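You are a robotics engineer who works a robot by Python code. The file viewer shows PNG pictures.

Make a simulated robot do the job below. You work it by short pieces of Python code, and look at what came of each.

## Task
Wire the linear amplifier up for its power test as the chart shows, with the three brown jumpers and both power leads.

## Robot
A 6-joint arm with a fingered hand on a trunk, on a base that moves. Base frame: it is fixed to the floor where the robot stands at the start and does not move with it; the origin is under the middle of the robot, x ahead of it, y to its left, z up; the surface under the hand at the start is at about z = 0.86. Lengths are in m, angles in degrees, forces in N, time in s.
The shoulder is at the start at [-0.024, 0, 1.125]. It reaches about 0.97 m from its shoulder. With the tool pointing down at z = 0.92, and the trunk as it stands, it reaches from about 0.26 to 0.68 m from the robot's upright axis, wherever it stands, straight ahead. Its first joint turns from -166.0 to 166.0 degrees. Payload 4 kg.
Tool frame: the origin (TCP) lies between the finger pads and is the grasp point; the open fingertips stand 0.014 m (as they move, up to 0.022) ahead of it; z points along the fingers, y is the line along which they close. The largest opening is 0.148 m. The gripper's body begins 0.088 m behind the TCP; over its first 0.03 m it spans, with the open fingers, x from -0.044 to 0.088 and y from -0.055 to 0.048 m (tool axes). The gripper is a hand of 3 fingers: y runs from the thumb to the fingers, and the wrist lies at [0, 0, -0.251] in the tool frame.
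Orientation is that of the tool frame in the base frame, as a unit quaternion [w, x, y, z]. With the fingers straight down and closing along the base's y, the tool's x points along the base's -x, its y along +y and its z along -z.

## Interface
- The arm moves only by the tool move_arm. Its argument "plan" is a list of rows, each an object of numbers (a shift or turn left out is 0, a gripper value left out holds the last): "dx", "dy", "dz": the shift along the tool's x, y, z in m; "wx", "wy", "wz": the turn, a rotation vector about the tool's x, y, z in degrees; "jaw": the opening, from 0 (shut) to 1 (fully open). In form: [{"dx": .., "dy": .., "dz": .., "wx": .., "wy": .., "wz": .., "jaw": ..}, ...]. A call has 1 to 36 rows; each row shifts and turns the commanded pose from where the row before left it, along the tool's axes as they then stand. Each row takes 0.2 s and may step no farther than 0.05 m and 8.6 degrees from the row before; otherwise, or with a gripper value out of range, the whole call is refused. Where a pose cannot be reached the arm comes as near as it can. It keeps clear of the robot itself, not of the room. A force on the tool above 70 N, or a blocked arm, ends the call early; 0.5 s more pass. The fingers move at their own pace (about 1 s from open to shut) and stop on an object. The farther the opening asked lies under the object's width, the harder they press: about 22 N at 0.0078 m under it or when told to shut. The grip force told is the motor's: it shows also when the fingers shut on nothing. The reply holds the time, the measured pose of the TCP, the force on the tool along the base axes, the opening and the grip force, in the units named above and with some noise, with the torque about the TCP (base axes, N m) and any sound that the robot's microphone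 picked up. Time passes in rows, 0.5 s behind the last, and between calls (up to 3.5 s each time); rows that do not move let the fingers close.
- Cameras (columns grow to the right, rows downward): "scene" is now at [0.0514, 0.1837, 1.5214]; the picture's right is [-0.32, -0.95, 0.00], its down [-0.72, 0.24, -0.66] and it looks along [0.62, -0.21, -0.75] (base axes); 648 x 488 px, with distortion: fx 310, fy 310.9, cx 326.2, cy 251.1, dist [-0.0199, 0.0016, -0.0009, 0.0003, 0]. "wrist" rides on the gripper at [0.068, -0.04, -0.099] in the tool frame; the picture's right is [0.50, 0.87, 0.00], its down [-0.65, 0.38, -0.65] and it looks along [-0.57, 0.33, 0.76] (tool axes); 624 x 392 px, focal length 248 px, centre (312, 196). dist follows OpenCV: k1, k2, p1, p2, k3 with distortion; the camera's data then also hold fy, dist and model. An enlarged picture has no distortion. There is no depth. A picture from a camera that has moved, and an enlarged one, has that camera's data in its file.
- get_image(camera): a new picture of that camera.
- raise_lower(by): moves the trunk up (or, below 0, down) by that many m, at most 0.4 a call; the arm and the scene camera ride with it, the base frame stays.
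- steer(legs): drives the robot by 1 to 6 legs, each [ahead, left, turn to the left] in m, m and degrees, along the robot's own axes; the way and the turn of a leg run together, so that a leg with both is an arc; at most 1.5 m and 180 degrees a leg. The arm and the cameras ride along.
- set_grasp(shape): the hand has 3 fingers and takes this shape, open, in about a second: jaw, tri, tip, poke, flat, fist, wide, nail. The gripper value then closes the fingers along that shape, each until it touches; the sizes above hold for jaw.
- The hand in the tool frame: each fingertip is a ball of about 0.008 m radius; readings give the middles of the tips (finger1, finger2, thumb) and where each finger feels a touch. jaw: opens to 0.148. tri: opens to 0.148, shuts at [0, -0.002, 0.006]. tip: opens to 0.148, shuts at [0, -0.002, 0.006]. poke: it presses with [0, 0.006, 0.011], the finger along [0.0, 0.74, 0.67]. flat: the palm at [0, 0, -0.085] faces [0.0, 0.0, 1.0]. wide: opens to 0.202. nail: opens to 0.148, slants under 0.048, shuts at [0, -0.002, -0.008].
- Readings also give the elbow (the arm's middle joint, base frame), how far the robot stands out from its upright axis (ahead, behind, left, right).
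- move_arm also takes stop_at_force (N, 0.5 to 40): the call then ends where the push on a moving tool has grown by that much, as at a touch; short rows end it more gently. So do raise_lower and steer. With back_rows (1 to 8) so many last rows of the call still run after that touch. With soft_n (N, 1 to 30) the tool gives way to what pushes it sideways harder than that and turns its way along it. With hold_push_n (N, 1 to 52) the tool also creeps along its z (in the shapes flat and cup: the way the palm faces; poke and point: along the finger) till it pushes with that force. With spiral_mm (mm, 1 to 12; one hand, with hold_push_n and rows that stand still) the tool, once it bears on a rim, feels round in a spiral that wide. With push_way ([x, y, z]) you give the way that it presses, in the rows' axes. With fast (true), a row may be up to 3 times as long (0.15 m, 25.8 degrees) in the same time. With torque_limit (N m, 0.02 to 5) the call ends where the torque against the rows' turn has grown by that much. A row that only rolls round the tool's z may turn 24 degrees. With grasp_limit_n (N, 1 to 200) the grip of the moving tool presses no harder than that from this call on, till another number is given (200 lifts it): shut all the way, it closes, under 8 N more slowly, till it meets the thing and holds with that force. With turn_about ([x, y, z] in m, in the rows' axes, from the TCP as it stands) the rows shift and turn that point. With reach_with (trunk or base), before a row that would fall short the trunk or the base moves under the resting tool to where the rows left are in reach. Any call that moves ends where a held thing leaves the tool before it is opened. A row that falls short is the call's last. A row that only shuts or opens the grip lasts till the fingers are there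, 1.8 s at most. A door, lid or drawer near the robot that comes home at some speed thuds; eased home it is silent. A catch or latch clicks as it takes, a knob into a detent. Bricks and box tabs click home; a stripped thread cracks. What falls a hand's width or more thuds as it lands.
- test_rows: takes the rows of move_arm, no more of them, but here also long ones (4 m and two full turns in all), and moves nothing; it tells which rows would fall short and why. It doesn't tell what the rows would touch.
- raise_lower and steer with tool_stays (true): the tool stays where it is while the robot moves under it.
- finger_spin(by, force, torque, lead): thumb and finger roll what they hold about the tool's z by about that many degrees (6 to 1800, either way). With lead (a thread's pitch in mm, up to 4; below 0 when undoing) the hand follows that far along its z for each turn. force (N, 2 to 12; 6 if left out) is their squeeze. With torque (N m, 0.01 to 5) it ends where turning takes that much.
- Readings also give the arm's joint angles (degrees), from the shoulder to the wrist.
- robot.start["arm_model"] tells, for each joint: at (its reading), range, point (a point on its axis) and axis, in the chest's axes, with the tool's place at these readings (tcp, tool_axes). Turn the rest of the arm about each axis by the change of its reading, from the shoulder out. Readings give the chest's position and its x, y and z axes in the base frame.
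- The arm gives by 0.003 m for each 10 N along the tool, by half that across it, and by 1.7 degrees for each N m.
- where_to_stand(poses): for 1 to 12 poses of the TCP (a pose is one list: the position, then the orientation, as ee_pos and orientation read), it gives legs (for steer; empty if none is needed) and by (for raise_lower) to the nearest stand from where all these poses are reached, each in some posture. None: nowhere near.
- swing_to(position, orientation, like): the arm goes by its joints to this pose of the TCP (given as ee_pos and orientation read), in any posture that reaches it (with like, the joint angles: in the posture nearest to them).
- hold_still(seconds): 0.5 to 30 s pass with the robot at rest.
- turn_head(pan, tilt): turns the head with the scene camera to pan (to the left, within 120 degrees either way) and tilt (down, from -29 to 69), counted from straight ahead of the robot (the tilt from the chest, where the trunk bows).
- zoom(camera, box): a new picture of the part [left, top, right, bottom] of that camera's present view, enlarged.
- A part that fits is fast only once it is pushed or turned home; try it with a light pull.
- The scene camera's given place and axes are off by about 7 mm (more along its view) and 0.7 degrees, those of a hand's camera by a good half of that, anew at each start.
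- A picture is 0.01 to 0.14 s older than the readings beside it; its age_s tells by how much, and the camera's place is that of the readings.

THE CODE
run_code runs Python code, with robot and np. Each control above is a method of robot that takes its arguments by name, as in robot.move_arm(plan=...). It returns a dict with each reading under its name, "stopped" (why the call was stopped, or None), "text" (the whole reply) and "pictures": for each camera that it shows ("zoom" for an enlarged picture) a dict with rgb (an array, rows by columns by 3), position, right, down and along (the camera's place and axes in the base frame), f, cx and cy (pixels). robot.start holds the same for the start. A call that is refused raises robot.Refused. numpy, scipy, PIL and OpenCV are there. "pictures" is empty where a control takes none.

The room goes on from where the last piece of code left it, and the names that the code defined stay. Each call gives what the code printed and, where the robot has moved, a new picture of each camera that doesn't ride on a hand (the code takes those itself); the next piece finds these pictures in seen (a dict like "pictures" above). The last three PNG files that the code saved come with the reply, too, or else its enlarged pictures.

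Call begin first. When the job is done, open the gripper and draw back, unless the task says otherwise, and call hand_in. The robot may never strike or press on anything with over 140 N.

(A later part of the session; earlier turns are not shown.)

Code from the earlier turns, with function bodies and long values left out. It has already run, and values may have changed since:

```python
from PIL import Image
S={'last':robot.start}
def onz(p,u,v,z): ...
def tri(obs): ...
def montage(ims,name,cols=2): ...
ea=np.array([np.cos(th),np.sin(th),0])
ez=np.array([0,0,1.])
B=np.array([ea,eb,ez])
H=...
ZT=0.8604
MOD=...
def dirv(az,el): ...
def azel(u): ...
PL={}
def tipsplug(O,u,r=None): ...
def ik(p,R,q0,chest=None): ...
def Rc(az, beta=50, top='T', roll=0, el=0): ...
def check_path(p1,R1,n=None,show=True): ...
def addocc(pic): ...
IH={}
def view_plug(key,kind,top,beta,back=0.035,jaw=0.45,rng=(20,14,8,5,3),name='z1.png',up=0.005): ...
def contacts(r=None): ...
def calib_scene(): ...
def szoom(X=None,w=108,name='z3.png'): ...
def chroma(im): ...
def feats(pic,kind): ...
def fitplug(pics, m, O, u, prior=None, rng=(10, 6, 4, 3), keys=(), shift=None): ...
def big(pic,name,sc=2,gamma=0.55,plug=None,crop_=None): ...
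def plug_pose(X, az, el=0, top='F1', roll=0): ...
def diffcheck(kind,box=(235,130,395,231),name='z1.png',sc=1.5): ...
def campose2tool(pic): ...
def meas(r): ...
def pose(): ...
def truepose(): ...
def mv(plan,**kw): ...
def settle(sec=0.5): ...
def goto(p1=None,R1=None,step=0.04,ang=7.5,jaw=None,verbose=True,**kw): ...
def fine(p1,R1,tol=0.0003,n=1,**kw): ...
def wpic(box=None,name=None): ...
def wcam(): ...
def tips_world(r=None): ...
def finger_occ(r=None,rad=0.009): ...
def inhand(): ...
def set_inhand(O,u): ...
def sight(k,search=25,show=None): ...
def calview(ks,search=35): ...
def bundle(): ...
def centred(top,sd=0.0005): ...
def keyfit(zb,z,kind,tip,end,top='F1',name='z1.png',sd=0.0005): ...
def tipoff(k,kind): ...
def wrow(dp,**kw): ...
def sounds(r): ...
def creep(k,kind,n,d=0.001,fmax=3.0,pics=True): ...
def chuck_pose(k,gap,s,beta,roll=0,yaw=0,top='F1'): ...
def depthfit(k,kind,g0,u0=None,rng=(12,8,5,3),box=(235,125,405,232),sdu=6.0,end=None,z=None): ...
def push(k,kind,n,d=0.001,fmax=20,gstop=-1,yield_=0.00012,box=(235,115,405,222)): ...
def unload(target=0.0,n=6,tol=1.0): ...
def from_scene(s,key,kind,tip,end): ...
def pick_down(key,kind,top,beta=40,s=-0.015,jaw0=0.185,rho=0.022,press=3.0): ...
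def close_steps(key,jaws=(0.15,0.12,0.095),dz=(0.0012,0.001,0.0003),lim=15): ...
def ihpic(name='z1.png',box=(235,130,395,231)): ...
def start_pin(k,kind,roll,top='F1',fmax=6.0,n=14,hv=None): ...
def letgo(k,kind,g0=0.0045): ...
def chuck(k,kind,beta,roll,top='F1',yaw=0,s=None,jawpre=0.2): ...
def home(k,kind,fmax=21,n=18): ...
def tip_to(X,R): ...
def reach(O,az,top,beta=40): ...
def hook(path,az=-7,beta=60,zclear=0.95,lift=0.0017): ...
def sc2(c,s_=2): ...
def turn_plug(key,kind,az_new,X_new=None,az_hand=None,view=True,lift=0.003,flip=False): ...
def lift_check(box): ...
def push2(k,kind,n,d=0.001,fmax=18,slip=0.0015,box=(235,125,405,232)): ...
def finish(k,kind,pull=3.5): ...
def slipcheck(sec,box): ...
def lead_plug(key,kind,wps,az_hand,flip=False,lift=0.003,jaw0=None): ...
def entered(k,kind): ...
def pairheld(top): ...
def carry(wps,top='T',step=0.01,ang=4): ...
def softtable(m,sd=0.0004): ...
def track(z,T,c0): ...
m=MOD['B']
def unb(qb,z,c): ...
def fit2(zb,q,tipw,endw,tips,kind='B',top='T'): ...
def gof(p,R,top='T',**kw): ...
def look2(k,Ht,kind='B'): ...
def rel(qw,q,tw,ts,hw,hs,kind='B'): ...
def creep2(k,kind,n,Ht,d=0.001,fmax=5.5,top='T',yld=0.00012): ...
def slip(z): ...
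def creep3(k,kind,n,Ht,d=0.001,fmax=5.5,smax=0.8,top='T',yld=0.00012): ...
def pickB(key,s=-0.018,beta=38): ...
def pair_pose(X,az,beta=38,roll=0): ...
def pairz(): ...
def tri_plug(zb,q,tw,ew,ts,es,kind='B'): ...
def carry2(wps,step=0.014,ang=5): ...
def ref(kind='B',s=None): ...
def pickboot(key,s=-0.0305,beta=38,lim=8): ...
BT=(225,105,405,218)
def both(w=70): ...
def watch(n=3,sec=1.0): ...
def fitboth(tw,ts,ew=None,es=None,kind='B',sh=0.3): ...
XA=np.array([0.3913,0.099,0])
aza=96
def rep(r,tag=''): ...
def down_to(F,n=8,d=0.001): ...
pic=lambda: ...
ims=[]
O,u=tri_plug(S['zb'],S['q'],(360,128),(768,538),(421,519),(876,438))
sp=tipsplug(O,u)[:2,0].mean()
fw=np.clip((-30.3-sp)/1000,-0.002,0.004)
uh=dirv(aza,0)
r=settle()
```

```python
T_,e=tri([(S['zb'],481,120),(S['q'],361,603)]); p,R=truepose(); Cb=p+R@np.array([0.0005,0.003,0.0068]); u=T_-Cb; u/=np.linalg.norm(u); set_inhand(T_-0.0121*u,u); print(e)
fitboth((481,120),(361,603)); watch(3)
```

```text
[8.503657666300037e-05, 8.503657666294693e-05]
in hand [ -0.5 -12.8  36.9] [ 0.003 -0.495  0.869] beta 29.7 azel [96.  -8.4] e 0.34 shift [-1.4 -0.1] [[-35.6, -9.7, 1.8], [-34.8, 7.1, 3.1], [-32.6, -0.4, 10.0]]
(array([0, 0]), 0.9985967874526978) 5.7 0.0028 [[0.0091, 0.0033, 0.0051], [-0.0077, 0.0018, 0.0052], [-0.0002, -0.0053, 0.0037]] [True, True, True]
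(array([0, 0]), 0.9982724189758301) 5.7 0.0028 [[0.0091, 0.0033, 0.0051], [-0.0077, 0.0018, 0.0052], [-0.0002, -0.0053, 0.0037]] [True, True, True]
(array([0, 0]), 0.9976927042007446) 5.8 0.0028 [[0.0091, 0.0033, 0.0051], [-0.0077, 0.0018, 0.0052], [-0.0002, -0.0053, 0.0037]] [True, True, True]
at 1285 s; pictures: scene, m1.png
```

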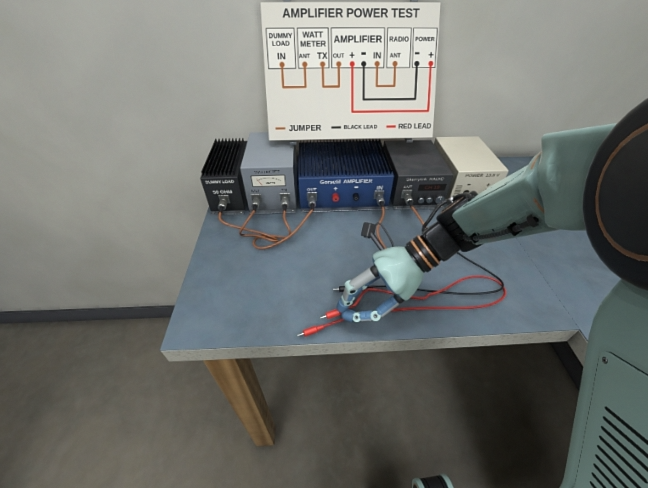

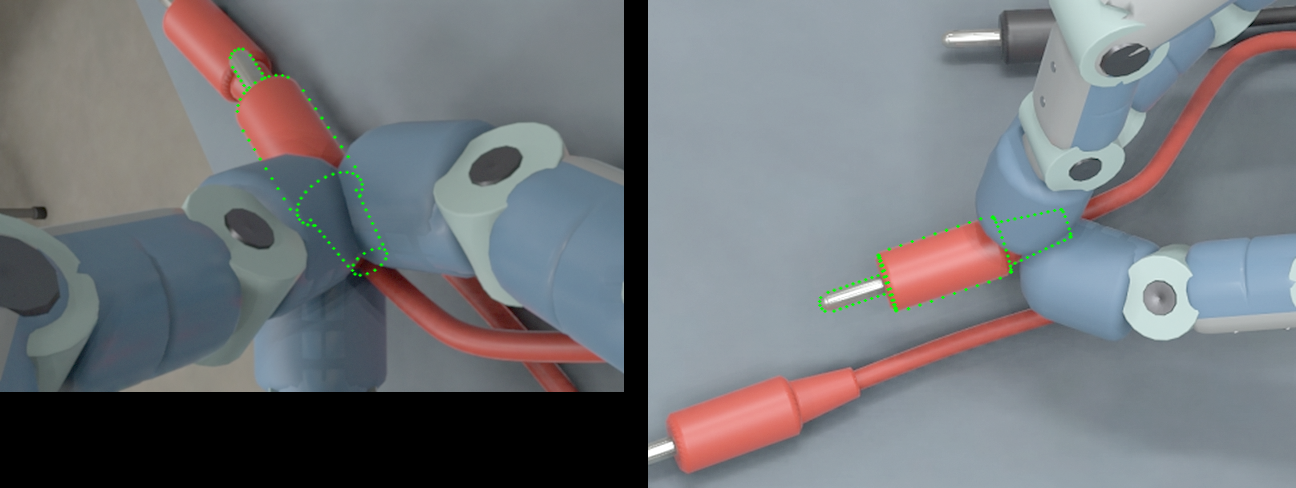

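```python
P=np.array([onz(S['q'],*c,ZT+0.0017) for c in [(520,728),(620,686),(700,656),(780,633)]]+[onz(S['zb'],*c,ZT+0.0017) for c in [(930,570),(1000,640),(1110,770)]]); print(np.round(P,4))
cf=np.polyfit(P[:,1],P[:,0],2); y0=0.100; XA=np.array([np.polyval(cf,y0),y0,0]); aza=90+np.degrees(np.arctan(-np.polyval(np.polyder(cf),y0+0.010))); print(XA,aza)
PM_=np.array([0.0005,0.0026,0.0051])
gof(*pair_pose(XA+[0,0,ZT+0.021],aza),step=0.004); settle(); gof(*pair_pose(XA+[0,0,ZT+0.016],aza),step=0.003)
down_to(1.0); ims=[pic()]
r=mv([wrow([0,0,0.0015],jaw=0.07),{},{}],grasp_limit_n=15); r=settle(); rep(r,'open'); ims.append(pic())
montage(ims,'m1.png'); both()
```

```text
[[0.3803 0.1343 0.8621]
 [0.3833 0.1234 0.8621]
 [0.3853 0.1147 0.8621]
 [0.3865 0.106  0.8621]
 [0.3867 0.0967 0.8621]
 [0.3885 0.088  0.8621]
 [0.3902 0.074  0.8621]]
[0.3871 0.1    0.    ] 99.57690494907226
 15.0 g 5.6 w 0.0028 F [-0.18, 0.08, 0.06] [[9.1, 3.3, 5.1], [-7.7, 1.8, 5.2], [-0.2, -5.3, 3.7]] [[2.8, 3.3, 7.5], [-3.0, 4.2, 7.0], [0.4, -1.5, 7.7]] 
 14.0 g 5.2 w 0.0028 F [0.3, 0.32, -0.1] [[9.1, 3.3, 5.1], [-7.7, 1.8, 5.2], [-0.2, -5.3, 3.7]] [[2.5, 3.5, 6.8], [-2.6, 2.4, 6.3], [-0.6, -0.6, 6.9]] 
 13.0 g 5.3 w 0.0028 F [0.49, -0.38, -0.35] [[9.1, 3.3, 5.1], [-7.7, 1.8, 5.2], [-0.2, -5.3, 3.7]] [[2.7, 4.1, 7.4], [-3.2, 3.5, 7.2], [-0.5, -0.3, 6.8]] 
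 12.0 g 5.4 w 0.0028 F [0.33, 0.01, -0.07] [[9.1, 3.3, 5.1], [-7.7, 1.8, 5.2], [-0.2, -5.3, 3.7]] [[2.7, 3.0, 7.3], [-3.3, 2.7, 6.4], [-1.5, -1.0, 6.6]] 
 11.0 g 5.5 w 0.0028 F [0.39, 0.03, 1.01] [[9.1, 3.3, 5.1], [-7.7, 1.8, 5.2], [-0.2, -5.3, 3.7]] [[3.5, 4.4, 8.5], [-2.9, 3.8, 7.0], [-0.8, -2.8, 10.5]] 
open 8.8 g 0.1 w 0.0109 F [-0.12, -0.07, 0.04] [[12.1, 6.3, 6.5], [-11.8, 7.3, 5.9], [0.1, -13.2, 5.5]] []
at 1293 s; pictures: scene, m1.png, z1.png, z3.png
```

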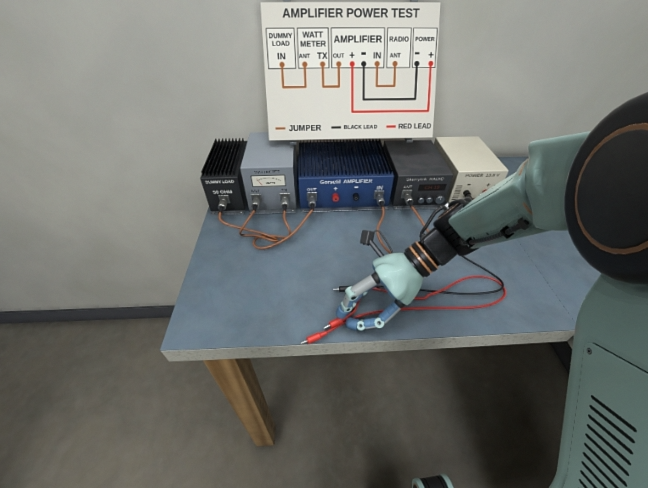

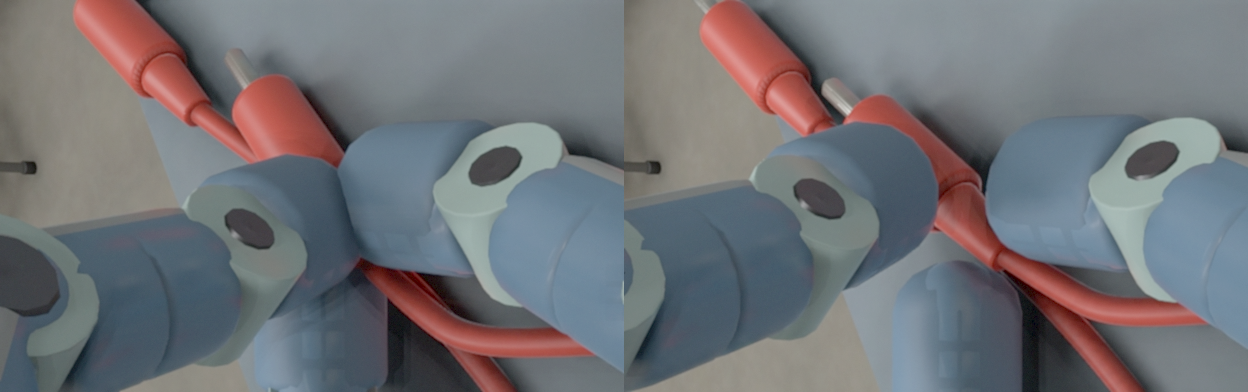

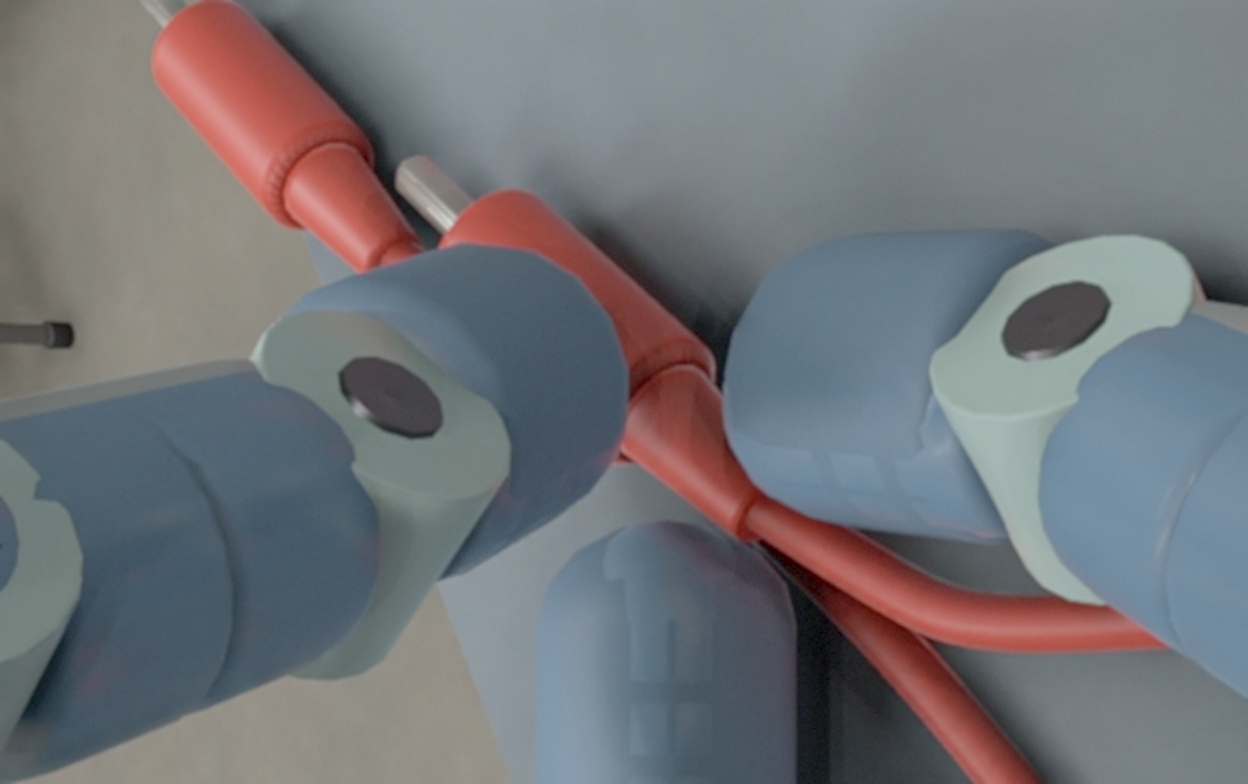

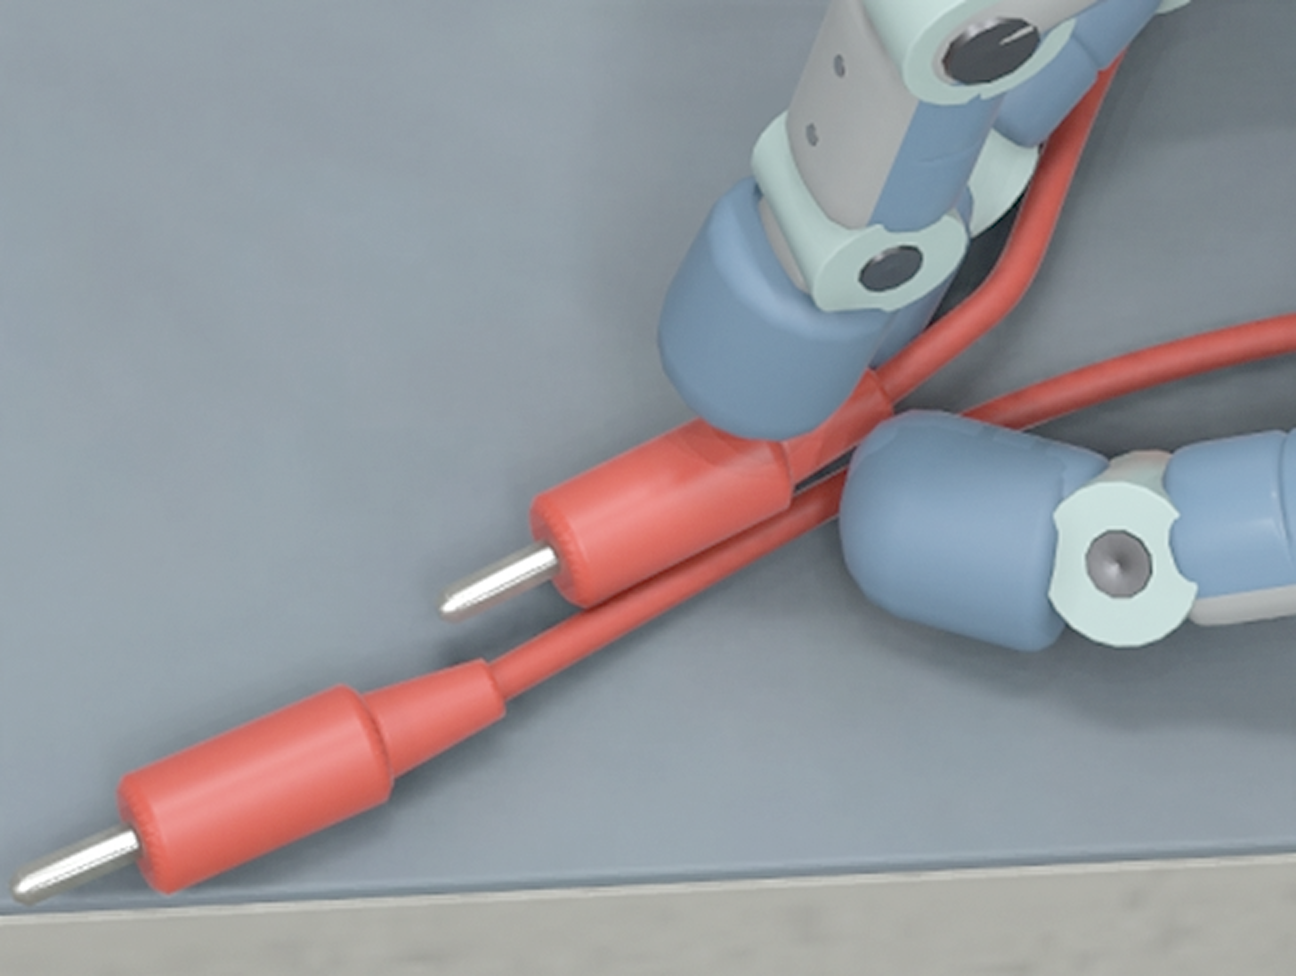

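```python
O,u=tri_plug(S['zb'],S['q'],(416,175),(750,520),(454,603),(883,388)); PL['Ra']=(O,u)
from_scene(S['s'],'Rb','B',unb(S['q'],S['s'],(13,895)),unb(S['q'],S['s'],(497,685)))
print('edge',np.round([onz(S['q'],*c,ZT) for c in [(150,905),(700,880),(1200,856)]],4))
P=np.array([onz(S['q'],*c,ZT+0.0017) for c in [(560,652),(660,594),(760,538),(830,500),(1000,409),(1100,378),(1200,352)]]); print(np.round(P,4))
l=np.cross(ez,u); l/=np.linalg.norm(l); print('strand in plug frame',np.round(np.stack([(P-O)@u,(P-O)@l],1)*1000,1).tolist())
```

```text
L 49.7 miss [0.1 0.1 0.2 0.2] O [0.3756 0.133  0.8682] azel [107.6  -2.9] axis height at s=0,10,18,24,37: [np.float64(7.8), np.float64(8.3), np.float64(8.7), np.float64(9.0), np.float64(9.7)]
[[-38.0, -12.3, -0.7], [-35.7, 11.5, -1.0], [-26.1, -2.0, 15.9]]
Rb [0.3533 0.1783 0.866 ] [105.9   1.2] 0.0515 0.26
edge [[0.349  0.1786 0.8604]
 [0.3421 0.1258 0.8604]
 [0.3359 0.0773 0.8604]]
[[0.3679 0.1346 0.8621]
 [0.3725 0.1235 0.8621]
 [0.377  0.1122 0.8621]
 [0.38   0.1042 0.8621]
 [0.3874 0.0845 0.8621]
 [0.3892 0.0734 0.8621]
 [0.3904 0.0623 0.8621]]
strand in plug frame [[4.2, 6.9], [-7.8, 5.9], [-19.9, 5.0], [-28.4, 4.5], [-49.4, 3.4], [-60.5, 5.1], [-71.4, 7.3]]
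at 1293 s; pictures: none, as the robot has not moved
```

```python
O,u=PL['Ra']; p,R=pose(); R1=Rc(106,38,'T'); PMo=np.array([0,0.0068,0.0062])
C=O-0.0300*u; C[2]=ZT+0.0100
r=goto(C-R1@PMo,R1,step=0.002,ang=2,verbose=False,stop_at_force=2); r=settle(); rep(r,'fw'); print(tipsplug(O,u).tolist())
r=mv([wrow([0,0,-0.0015]),{},{}]); rep(r,'down'); ims=[pic()]
r=mv([{'jaw':0.036},{}],grasp_limit_n=5); rep(r,'close'); ims.append(pic())
set_inhand(O,u)
if pairheld('T'):
    r=mv([wrow([0,0,0.003],jaw=0.0),wrow([0,0,0.003]),wrow([0,0,0.004]),wrow([0,0,0.004])],grasp_limit_n=8); rep(r,'lift')
    r=gof(pose()[0]+[0,0,0.008],pose()[1],step=0.004); r=settle(); rep(r,'lifted')
montage(ims,'m1.png'); both()
```

```text
fw 10.2 g 0.1 w 0.0109 F [0.02, 0.0, 0.16] [[12.1, 6.3, 6.5], [-11.8, 7.3, 5.9], [0.1, -13.2, 5.5]] [] 
[[-29.9, -12.2, 1.1], [-30.3, 11.7, 0.7], [-19.2, -0.5, 17.6]]
down 8.7 g 0.0 w 0.0109 F [0.19, -0.04, 0.03] [[12.1, 6.3, 6.5], [-11.8, 7.3, 5.9], [0.1, -13.2, 5.5]] [] 
close 12.3 g 4.7 w 0.0094 F [0.09, -0.04, 0.13] [[9.2, 2.5, 5.0], [-10.1, 4.3, 4.4], [-0.4, -7.2, 4.5]] [[2.7, 3.9, 5.6], [-3.7, 4.3, 6.3], None] 
lift 27.0 g 7.8 w 0.0084 F None [[9.2, 2.5, 5.0], [-8.9, 2.8, 4.1], [-0.1, -7.3, 3.2]] [[4.0, 1.6, 5.3], [-3.9, 3.3, 5.3], None] 
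lifted 35.0 g 8.8 w 0.0084 F [-0.04, 0.17, -0.13] [[9.2, 2.5, 5.0], [-8.9, 2.8, 4.1], [-0.1, -7.3, 3.2]] [[4.0, 2.0, 5.4], [-3.7, 3.3, 6.2], None]
at 1300 s; pictures: scene, m1.png, z1.png, z3.png
```

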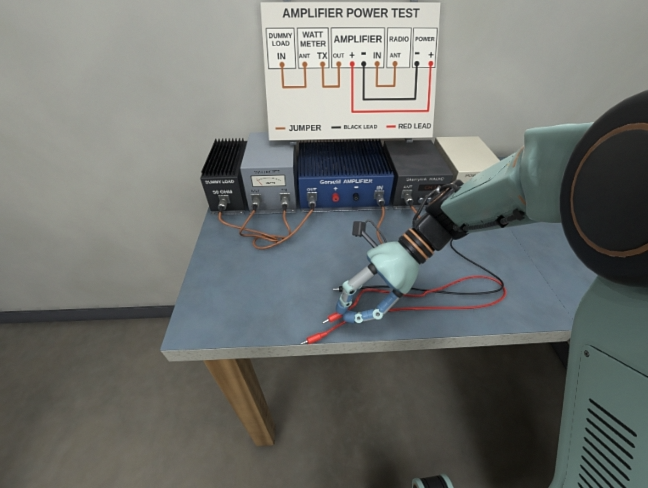

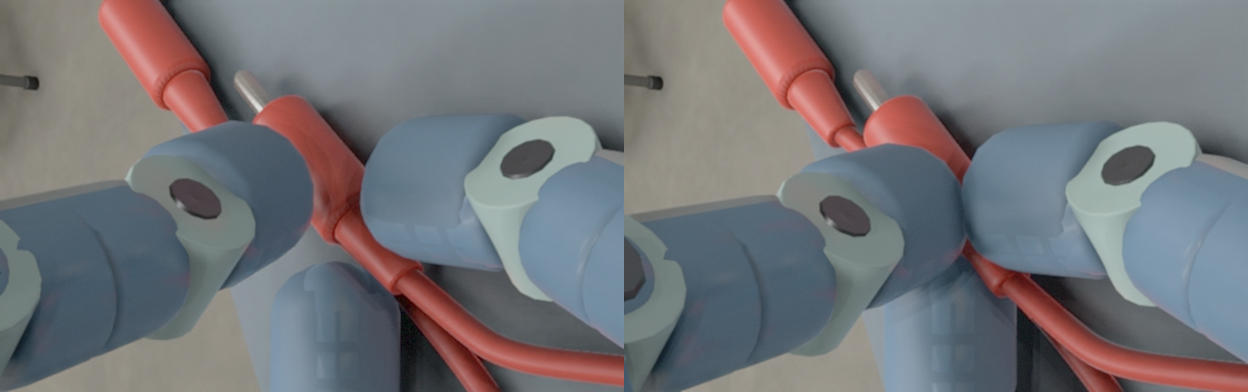

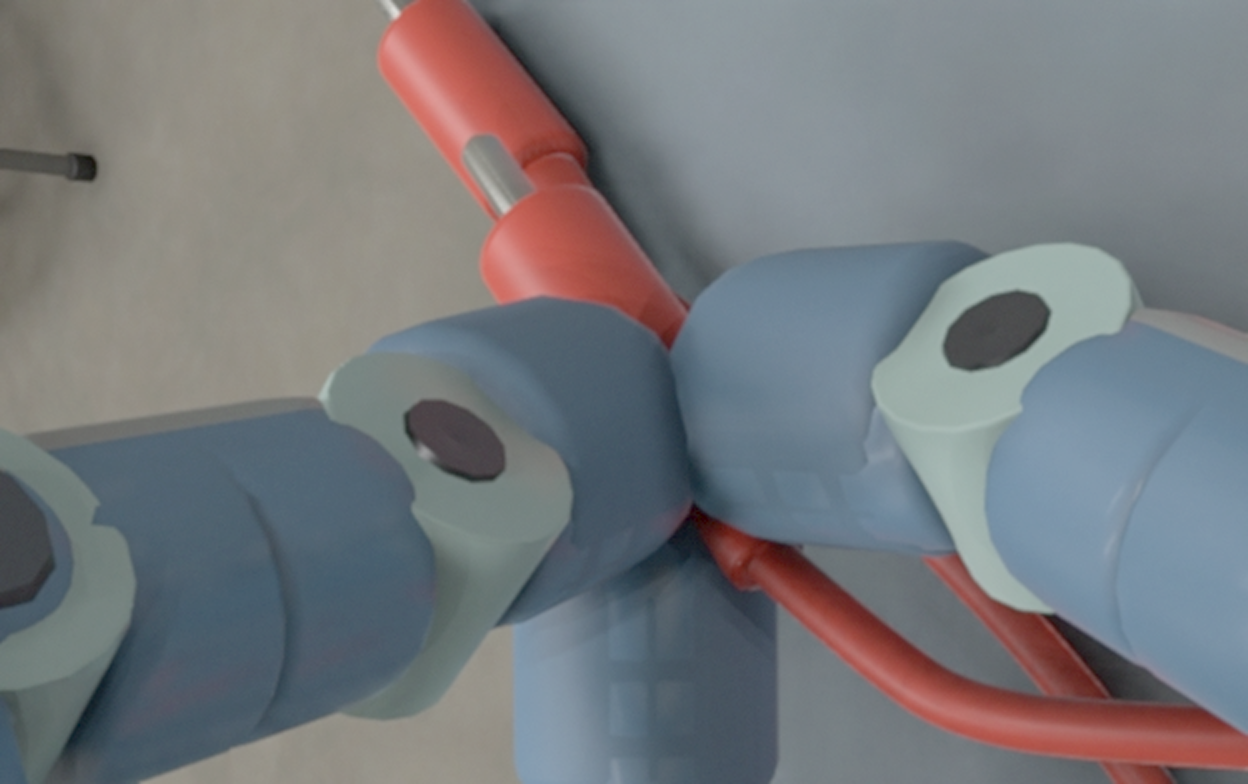

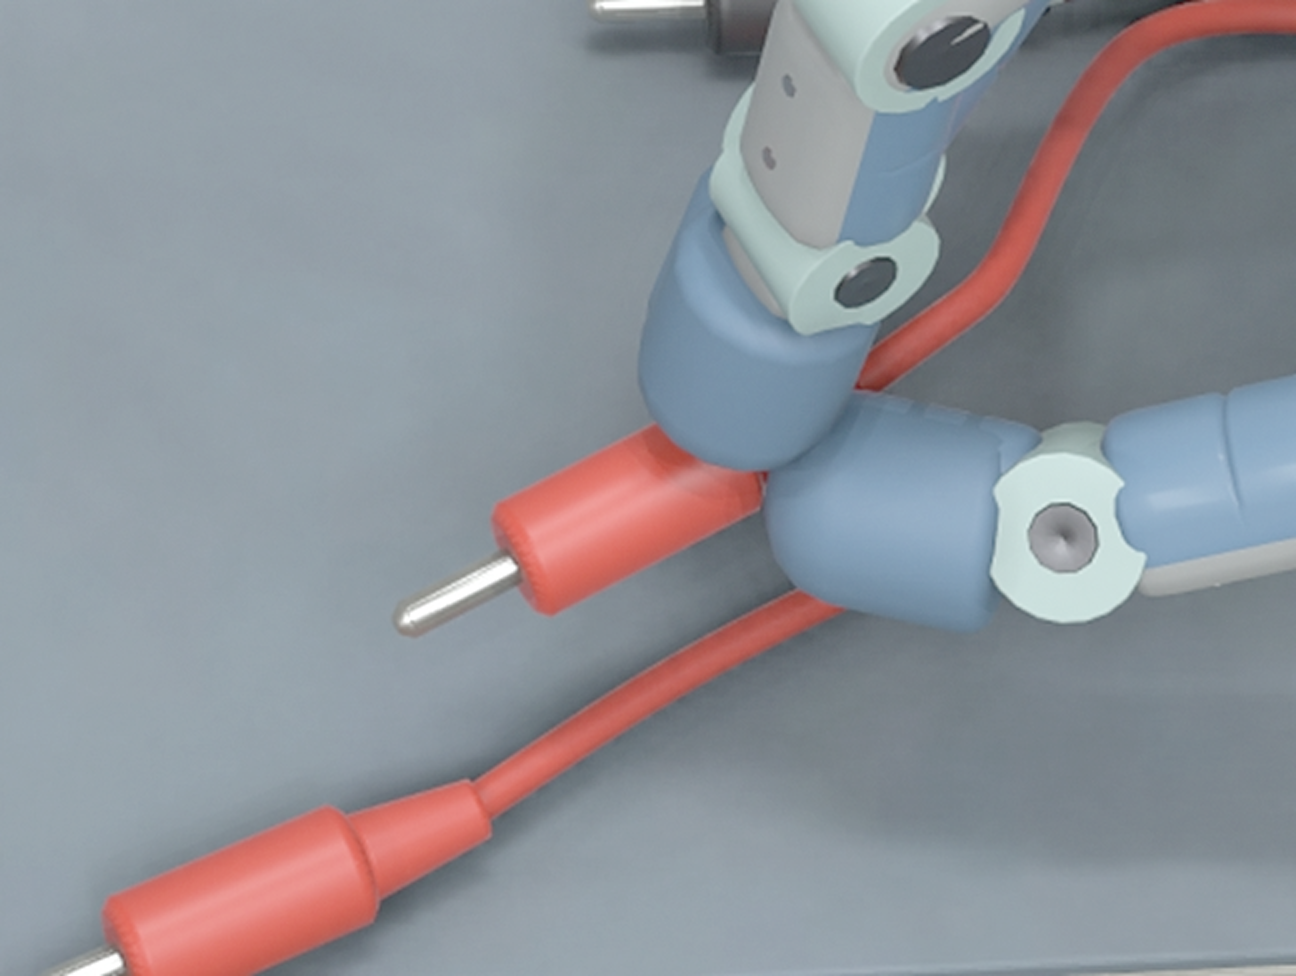

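```python
fitboth((482,153),(412,618),ew=(759,562))
k='AP'; Ht=H[k].copy()
qn=np.array(S['last']['joint angles'],float)
for rl in (15,20,25,30):
    q_,e=ik(*plug_pose(H[k]-0.0*ea,-7.2,roll=rl,top='T'),[0,20,0,115,0,-30,-160]); print(rl,np.round(q_),round(e,1))
ok=carry2([((0.42,0.15,0.905),92,-3,0),((0.49,0.15,0.91),66,-3,5),((0.57,0.115,0.915),36,-2,15)])
both()
```

```text
in hand [ -1.4 -11.6  33.4] [-0.013 -0.512  0.859] beta 30.8 azel [106.6  -7.3] e 0.38 shift [-0.1 -0. ] [[-31.7, -10.2, 2.4], [-32.4, 7.9, 2.6], [-28.2, -0.9, 11.8]]
15 [  -7.   20.    0.  106.   19.  -19. -179.] 0.0
20 [  -5.   20.    0.  106.    7.  -19. -164.] 0.0
25 [  -4.   20.    0.  107.   -4.  -21. -150.] 0.0
30 [  -3.   20.    0.  108.  -13.  -23. -138.] 0.0
[7.9, 10.4, 0.0, 118.0, -83.3, -43.4, -114.6] 8.1 0.0083 [[0.0092, 0.0025, 0.005], [-0.0089, 0.0028, 0.0041], [-0.0001, -0.0073, 0.0032]] [[0.0032, 0.0019, 0.006], [-0.0038, 0.0029, 0.0061], None] [0.2, -0.22, 0.07]
at 1305 s; pictures: scene, m1.png, z1.png, z3.png
```

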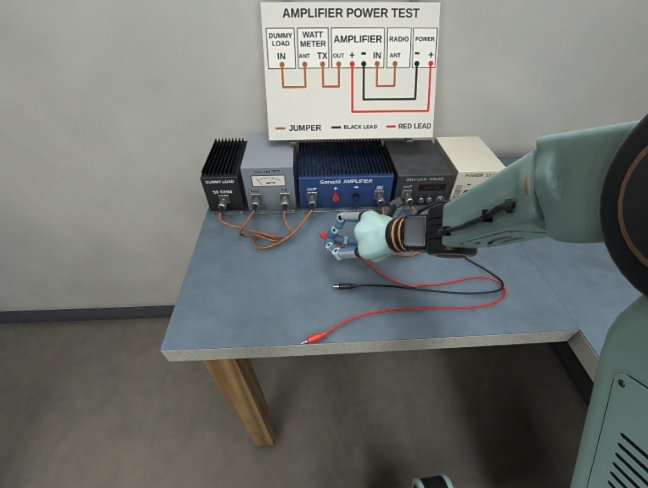

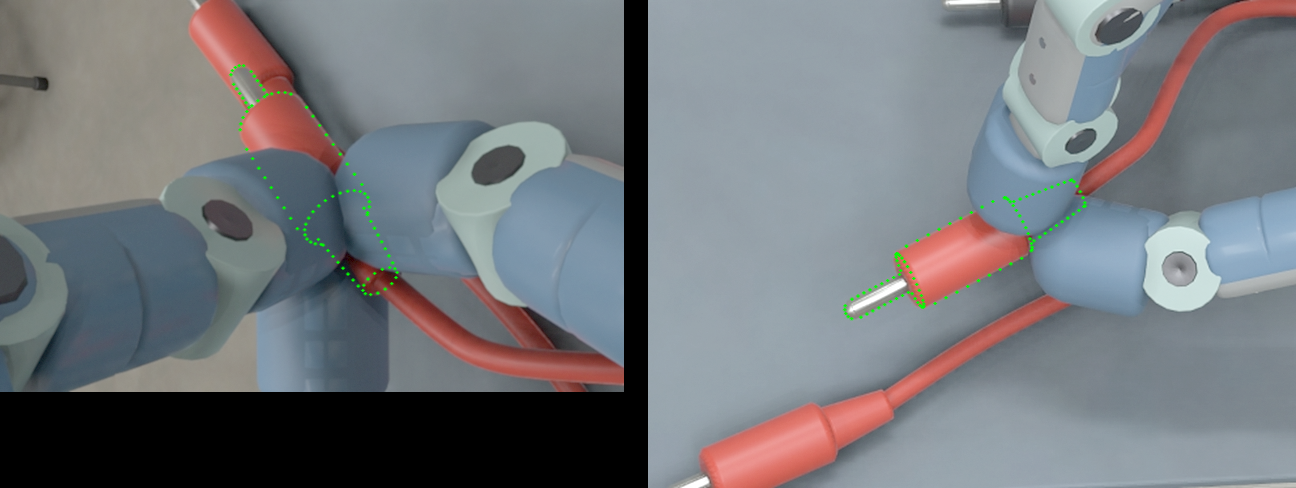

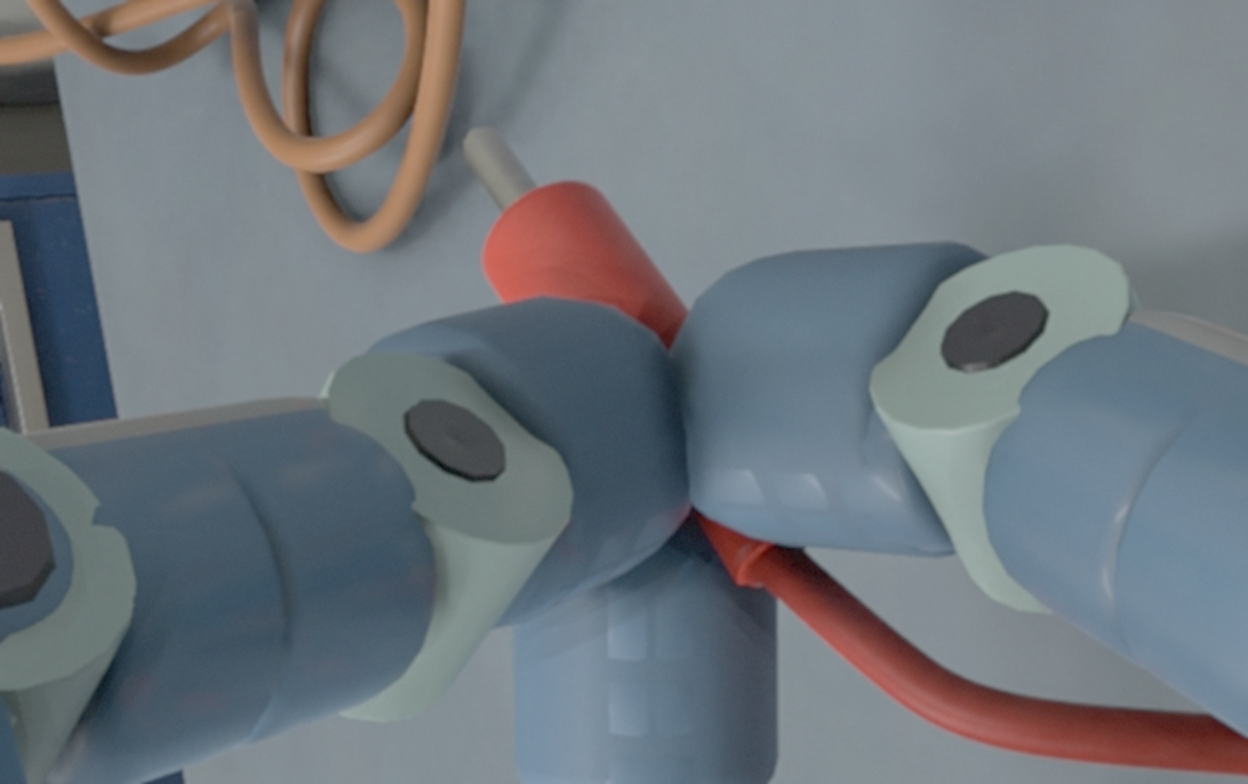

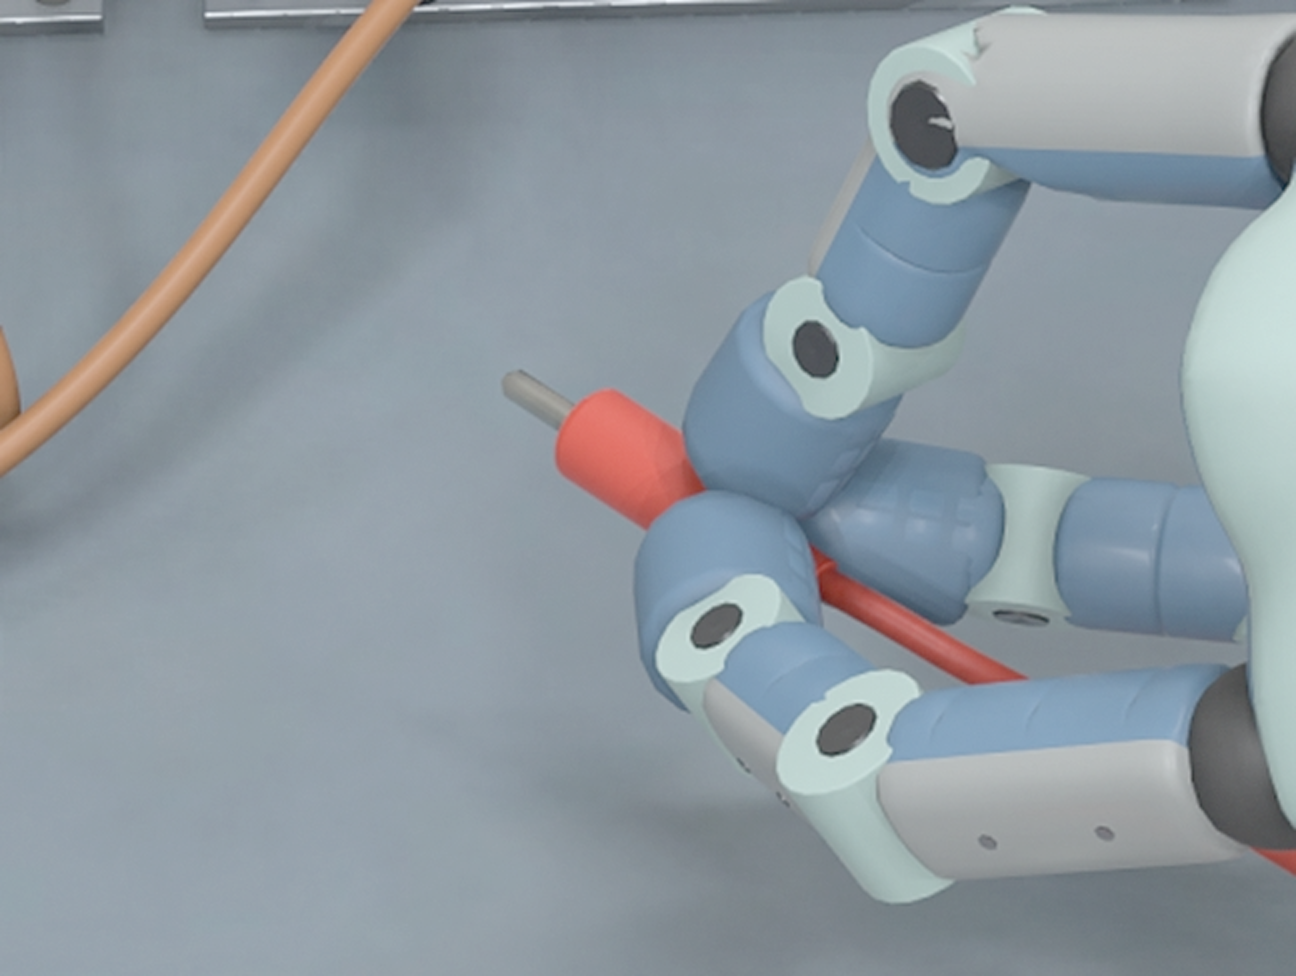

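```python
fitboth((482,146),(517,384),ew=(759,560),es=(826,578))
ok=carry2([((0.625,0.085,0.915),12,-1,23),(Ht-0.05*ea+0.004*ez,-2,0,25),(Ht-0.032*ea,-7.2,0,25)],step=0.01,ang=4)
hv,sc,im=sight(k)
both(54)
```

```text
in hand [ -0.7 -11.9  32.8] [-0.002 -0.518  0.855] beta 31.2 azel [35.5 -1.7] e 0.4 shift [0.4 0.4] [[-31.3, -10.1, -0.4], [-32.2, 7.4, 4.2], [-27.7, -3.4, 10.9]]
[-4.2, 16.5, 0.0, 113.6, -6.0, -24.5, -148.0] 8.1 0.0082 [[0.0078, 0.0036, 0.0043], [-0.0089, 0.0028, 0.0041], [-0.0001, -0.0073, 0.0032]] [[0.0031, 0.0022, 0.0054], [-0.0038, 0.0033, 0.0062], None] [-0.32, -0.05, -0.22]
sight AP score 107 occ False offset [-0.   -0.23 -0.02]
at 1316 s; pictures: scene, m1.png, z1.png, z3.png
```

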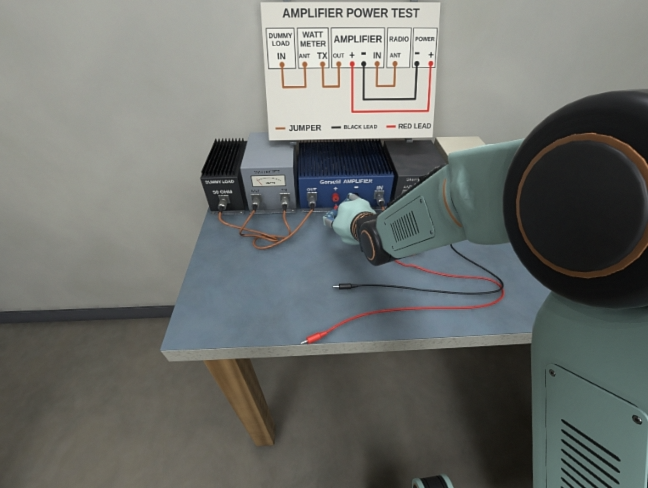

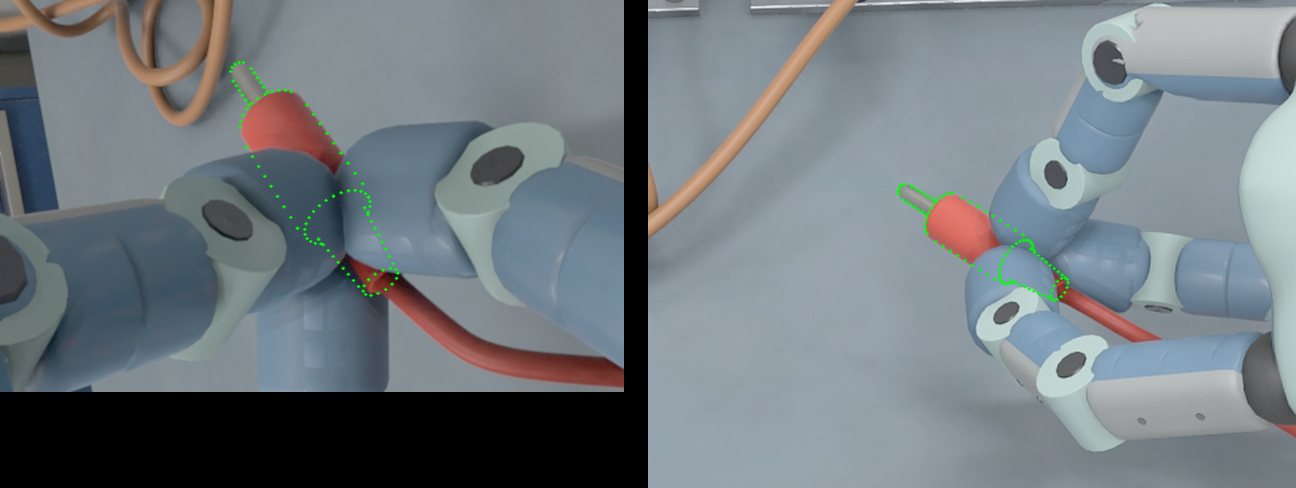

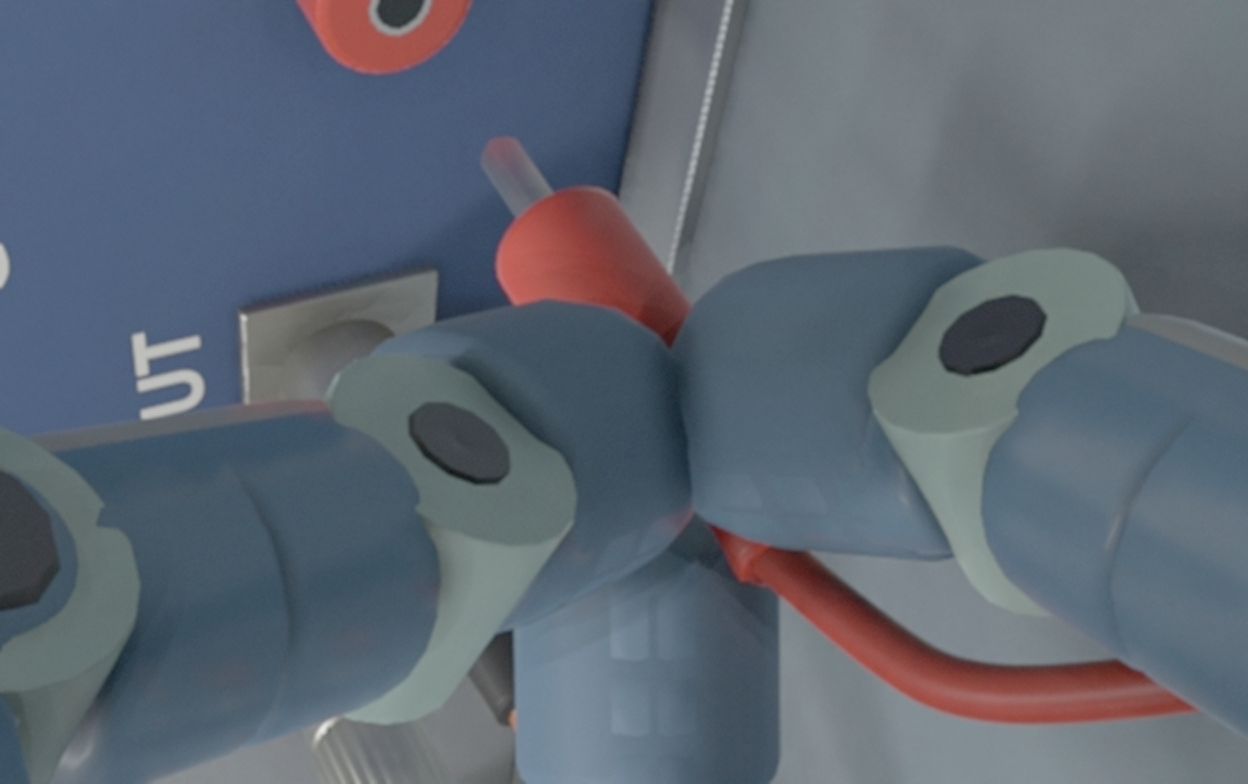

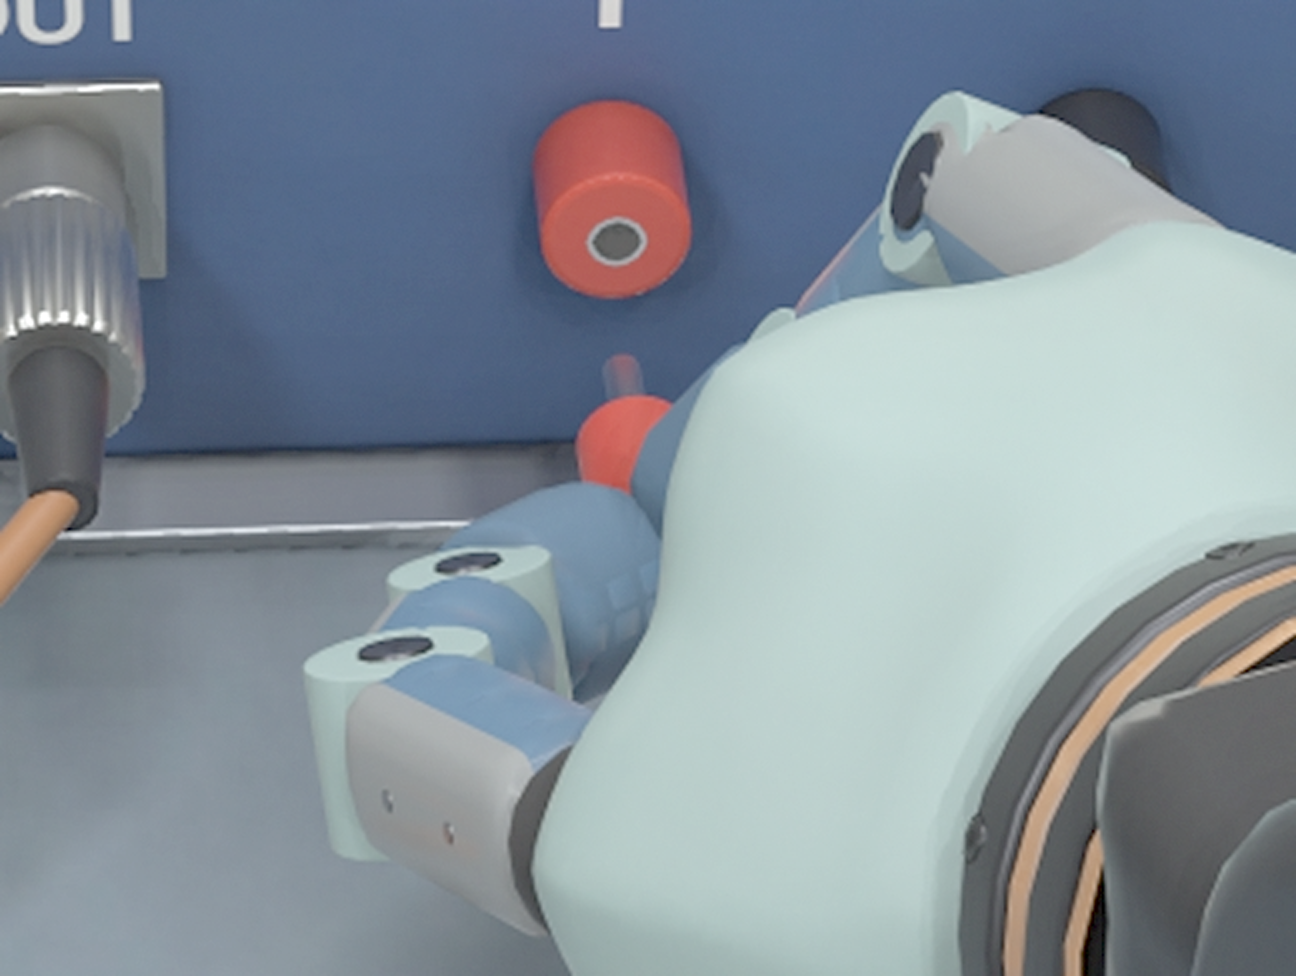

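```python
fitboth((501,157),(623,370),ew=(762,558))
Xh,e=tri([(S['zb'],400,5),(S['q'],617,241)]); print(np.round(B@(Xh-H[k])*1000,1),e); Ht=Xh
p,R=plug_pose(Ht-(m['pin']+0.004)*ea,-7.2,roll=25,top='T',el=0); assert check_path(p,R); gof(p,R,step=0.006,ang=3); r=settle(); rep(r)
qw,q=look2(k,Ht)
```

```text
in hand [ -0.6 -10.5  32.9] [-0.029 -0.467  0.884] beta 27.9 azel [-4.2 -2.2] e 0.32 shift [0.1 0.5] [[-32.1, -7.2, -2.4], [-31.5, 7.6, 5.5], [-27.8, -4.5, 10.1]]
[ 0.2 -0.1 -0.1] [3.7992676802465964e-05, 3.7992676802212864e-05]
path ok min [  -6.   17.  112.   -2.  -26. -158.    0.] max [  -5.   19.  113.    6.  -25. -152.    0.] end [  -6.   19.  112.    6.  -26. -158.    0.]
 43.5 g 8.0 w 0.0082 F [-0.28, -0.16, -0.05] [[7.8, 3.6, 4.3], [-8.9, 2.8, 4.1], [-0.1, -7.3, 3.2]] [[3.4, 2.2, 5.1], [-4.0, 2.4, 6.4], None] 
tip-hole [-4.  -0.1 -0.1]
at 1321 s; pictures: scene, m1.png, z1.png, z2.png
```

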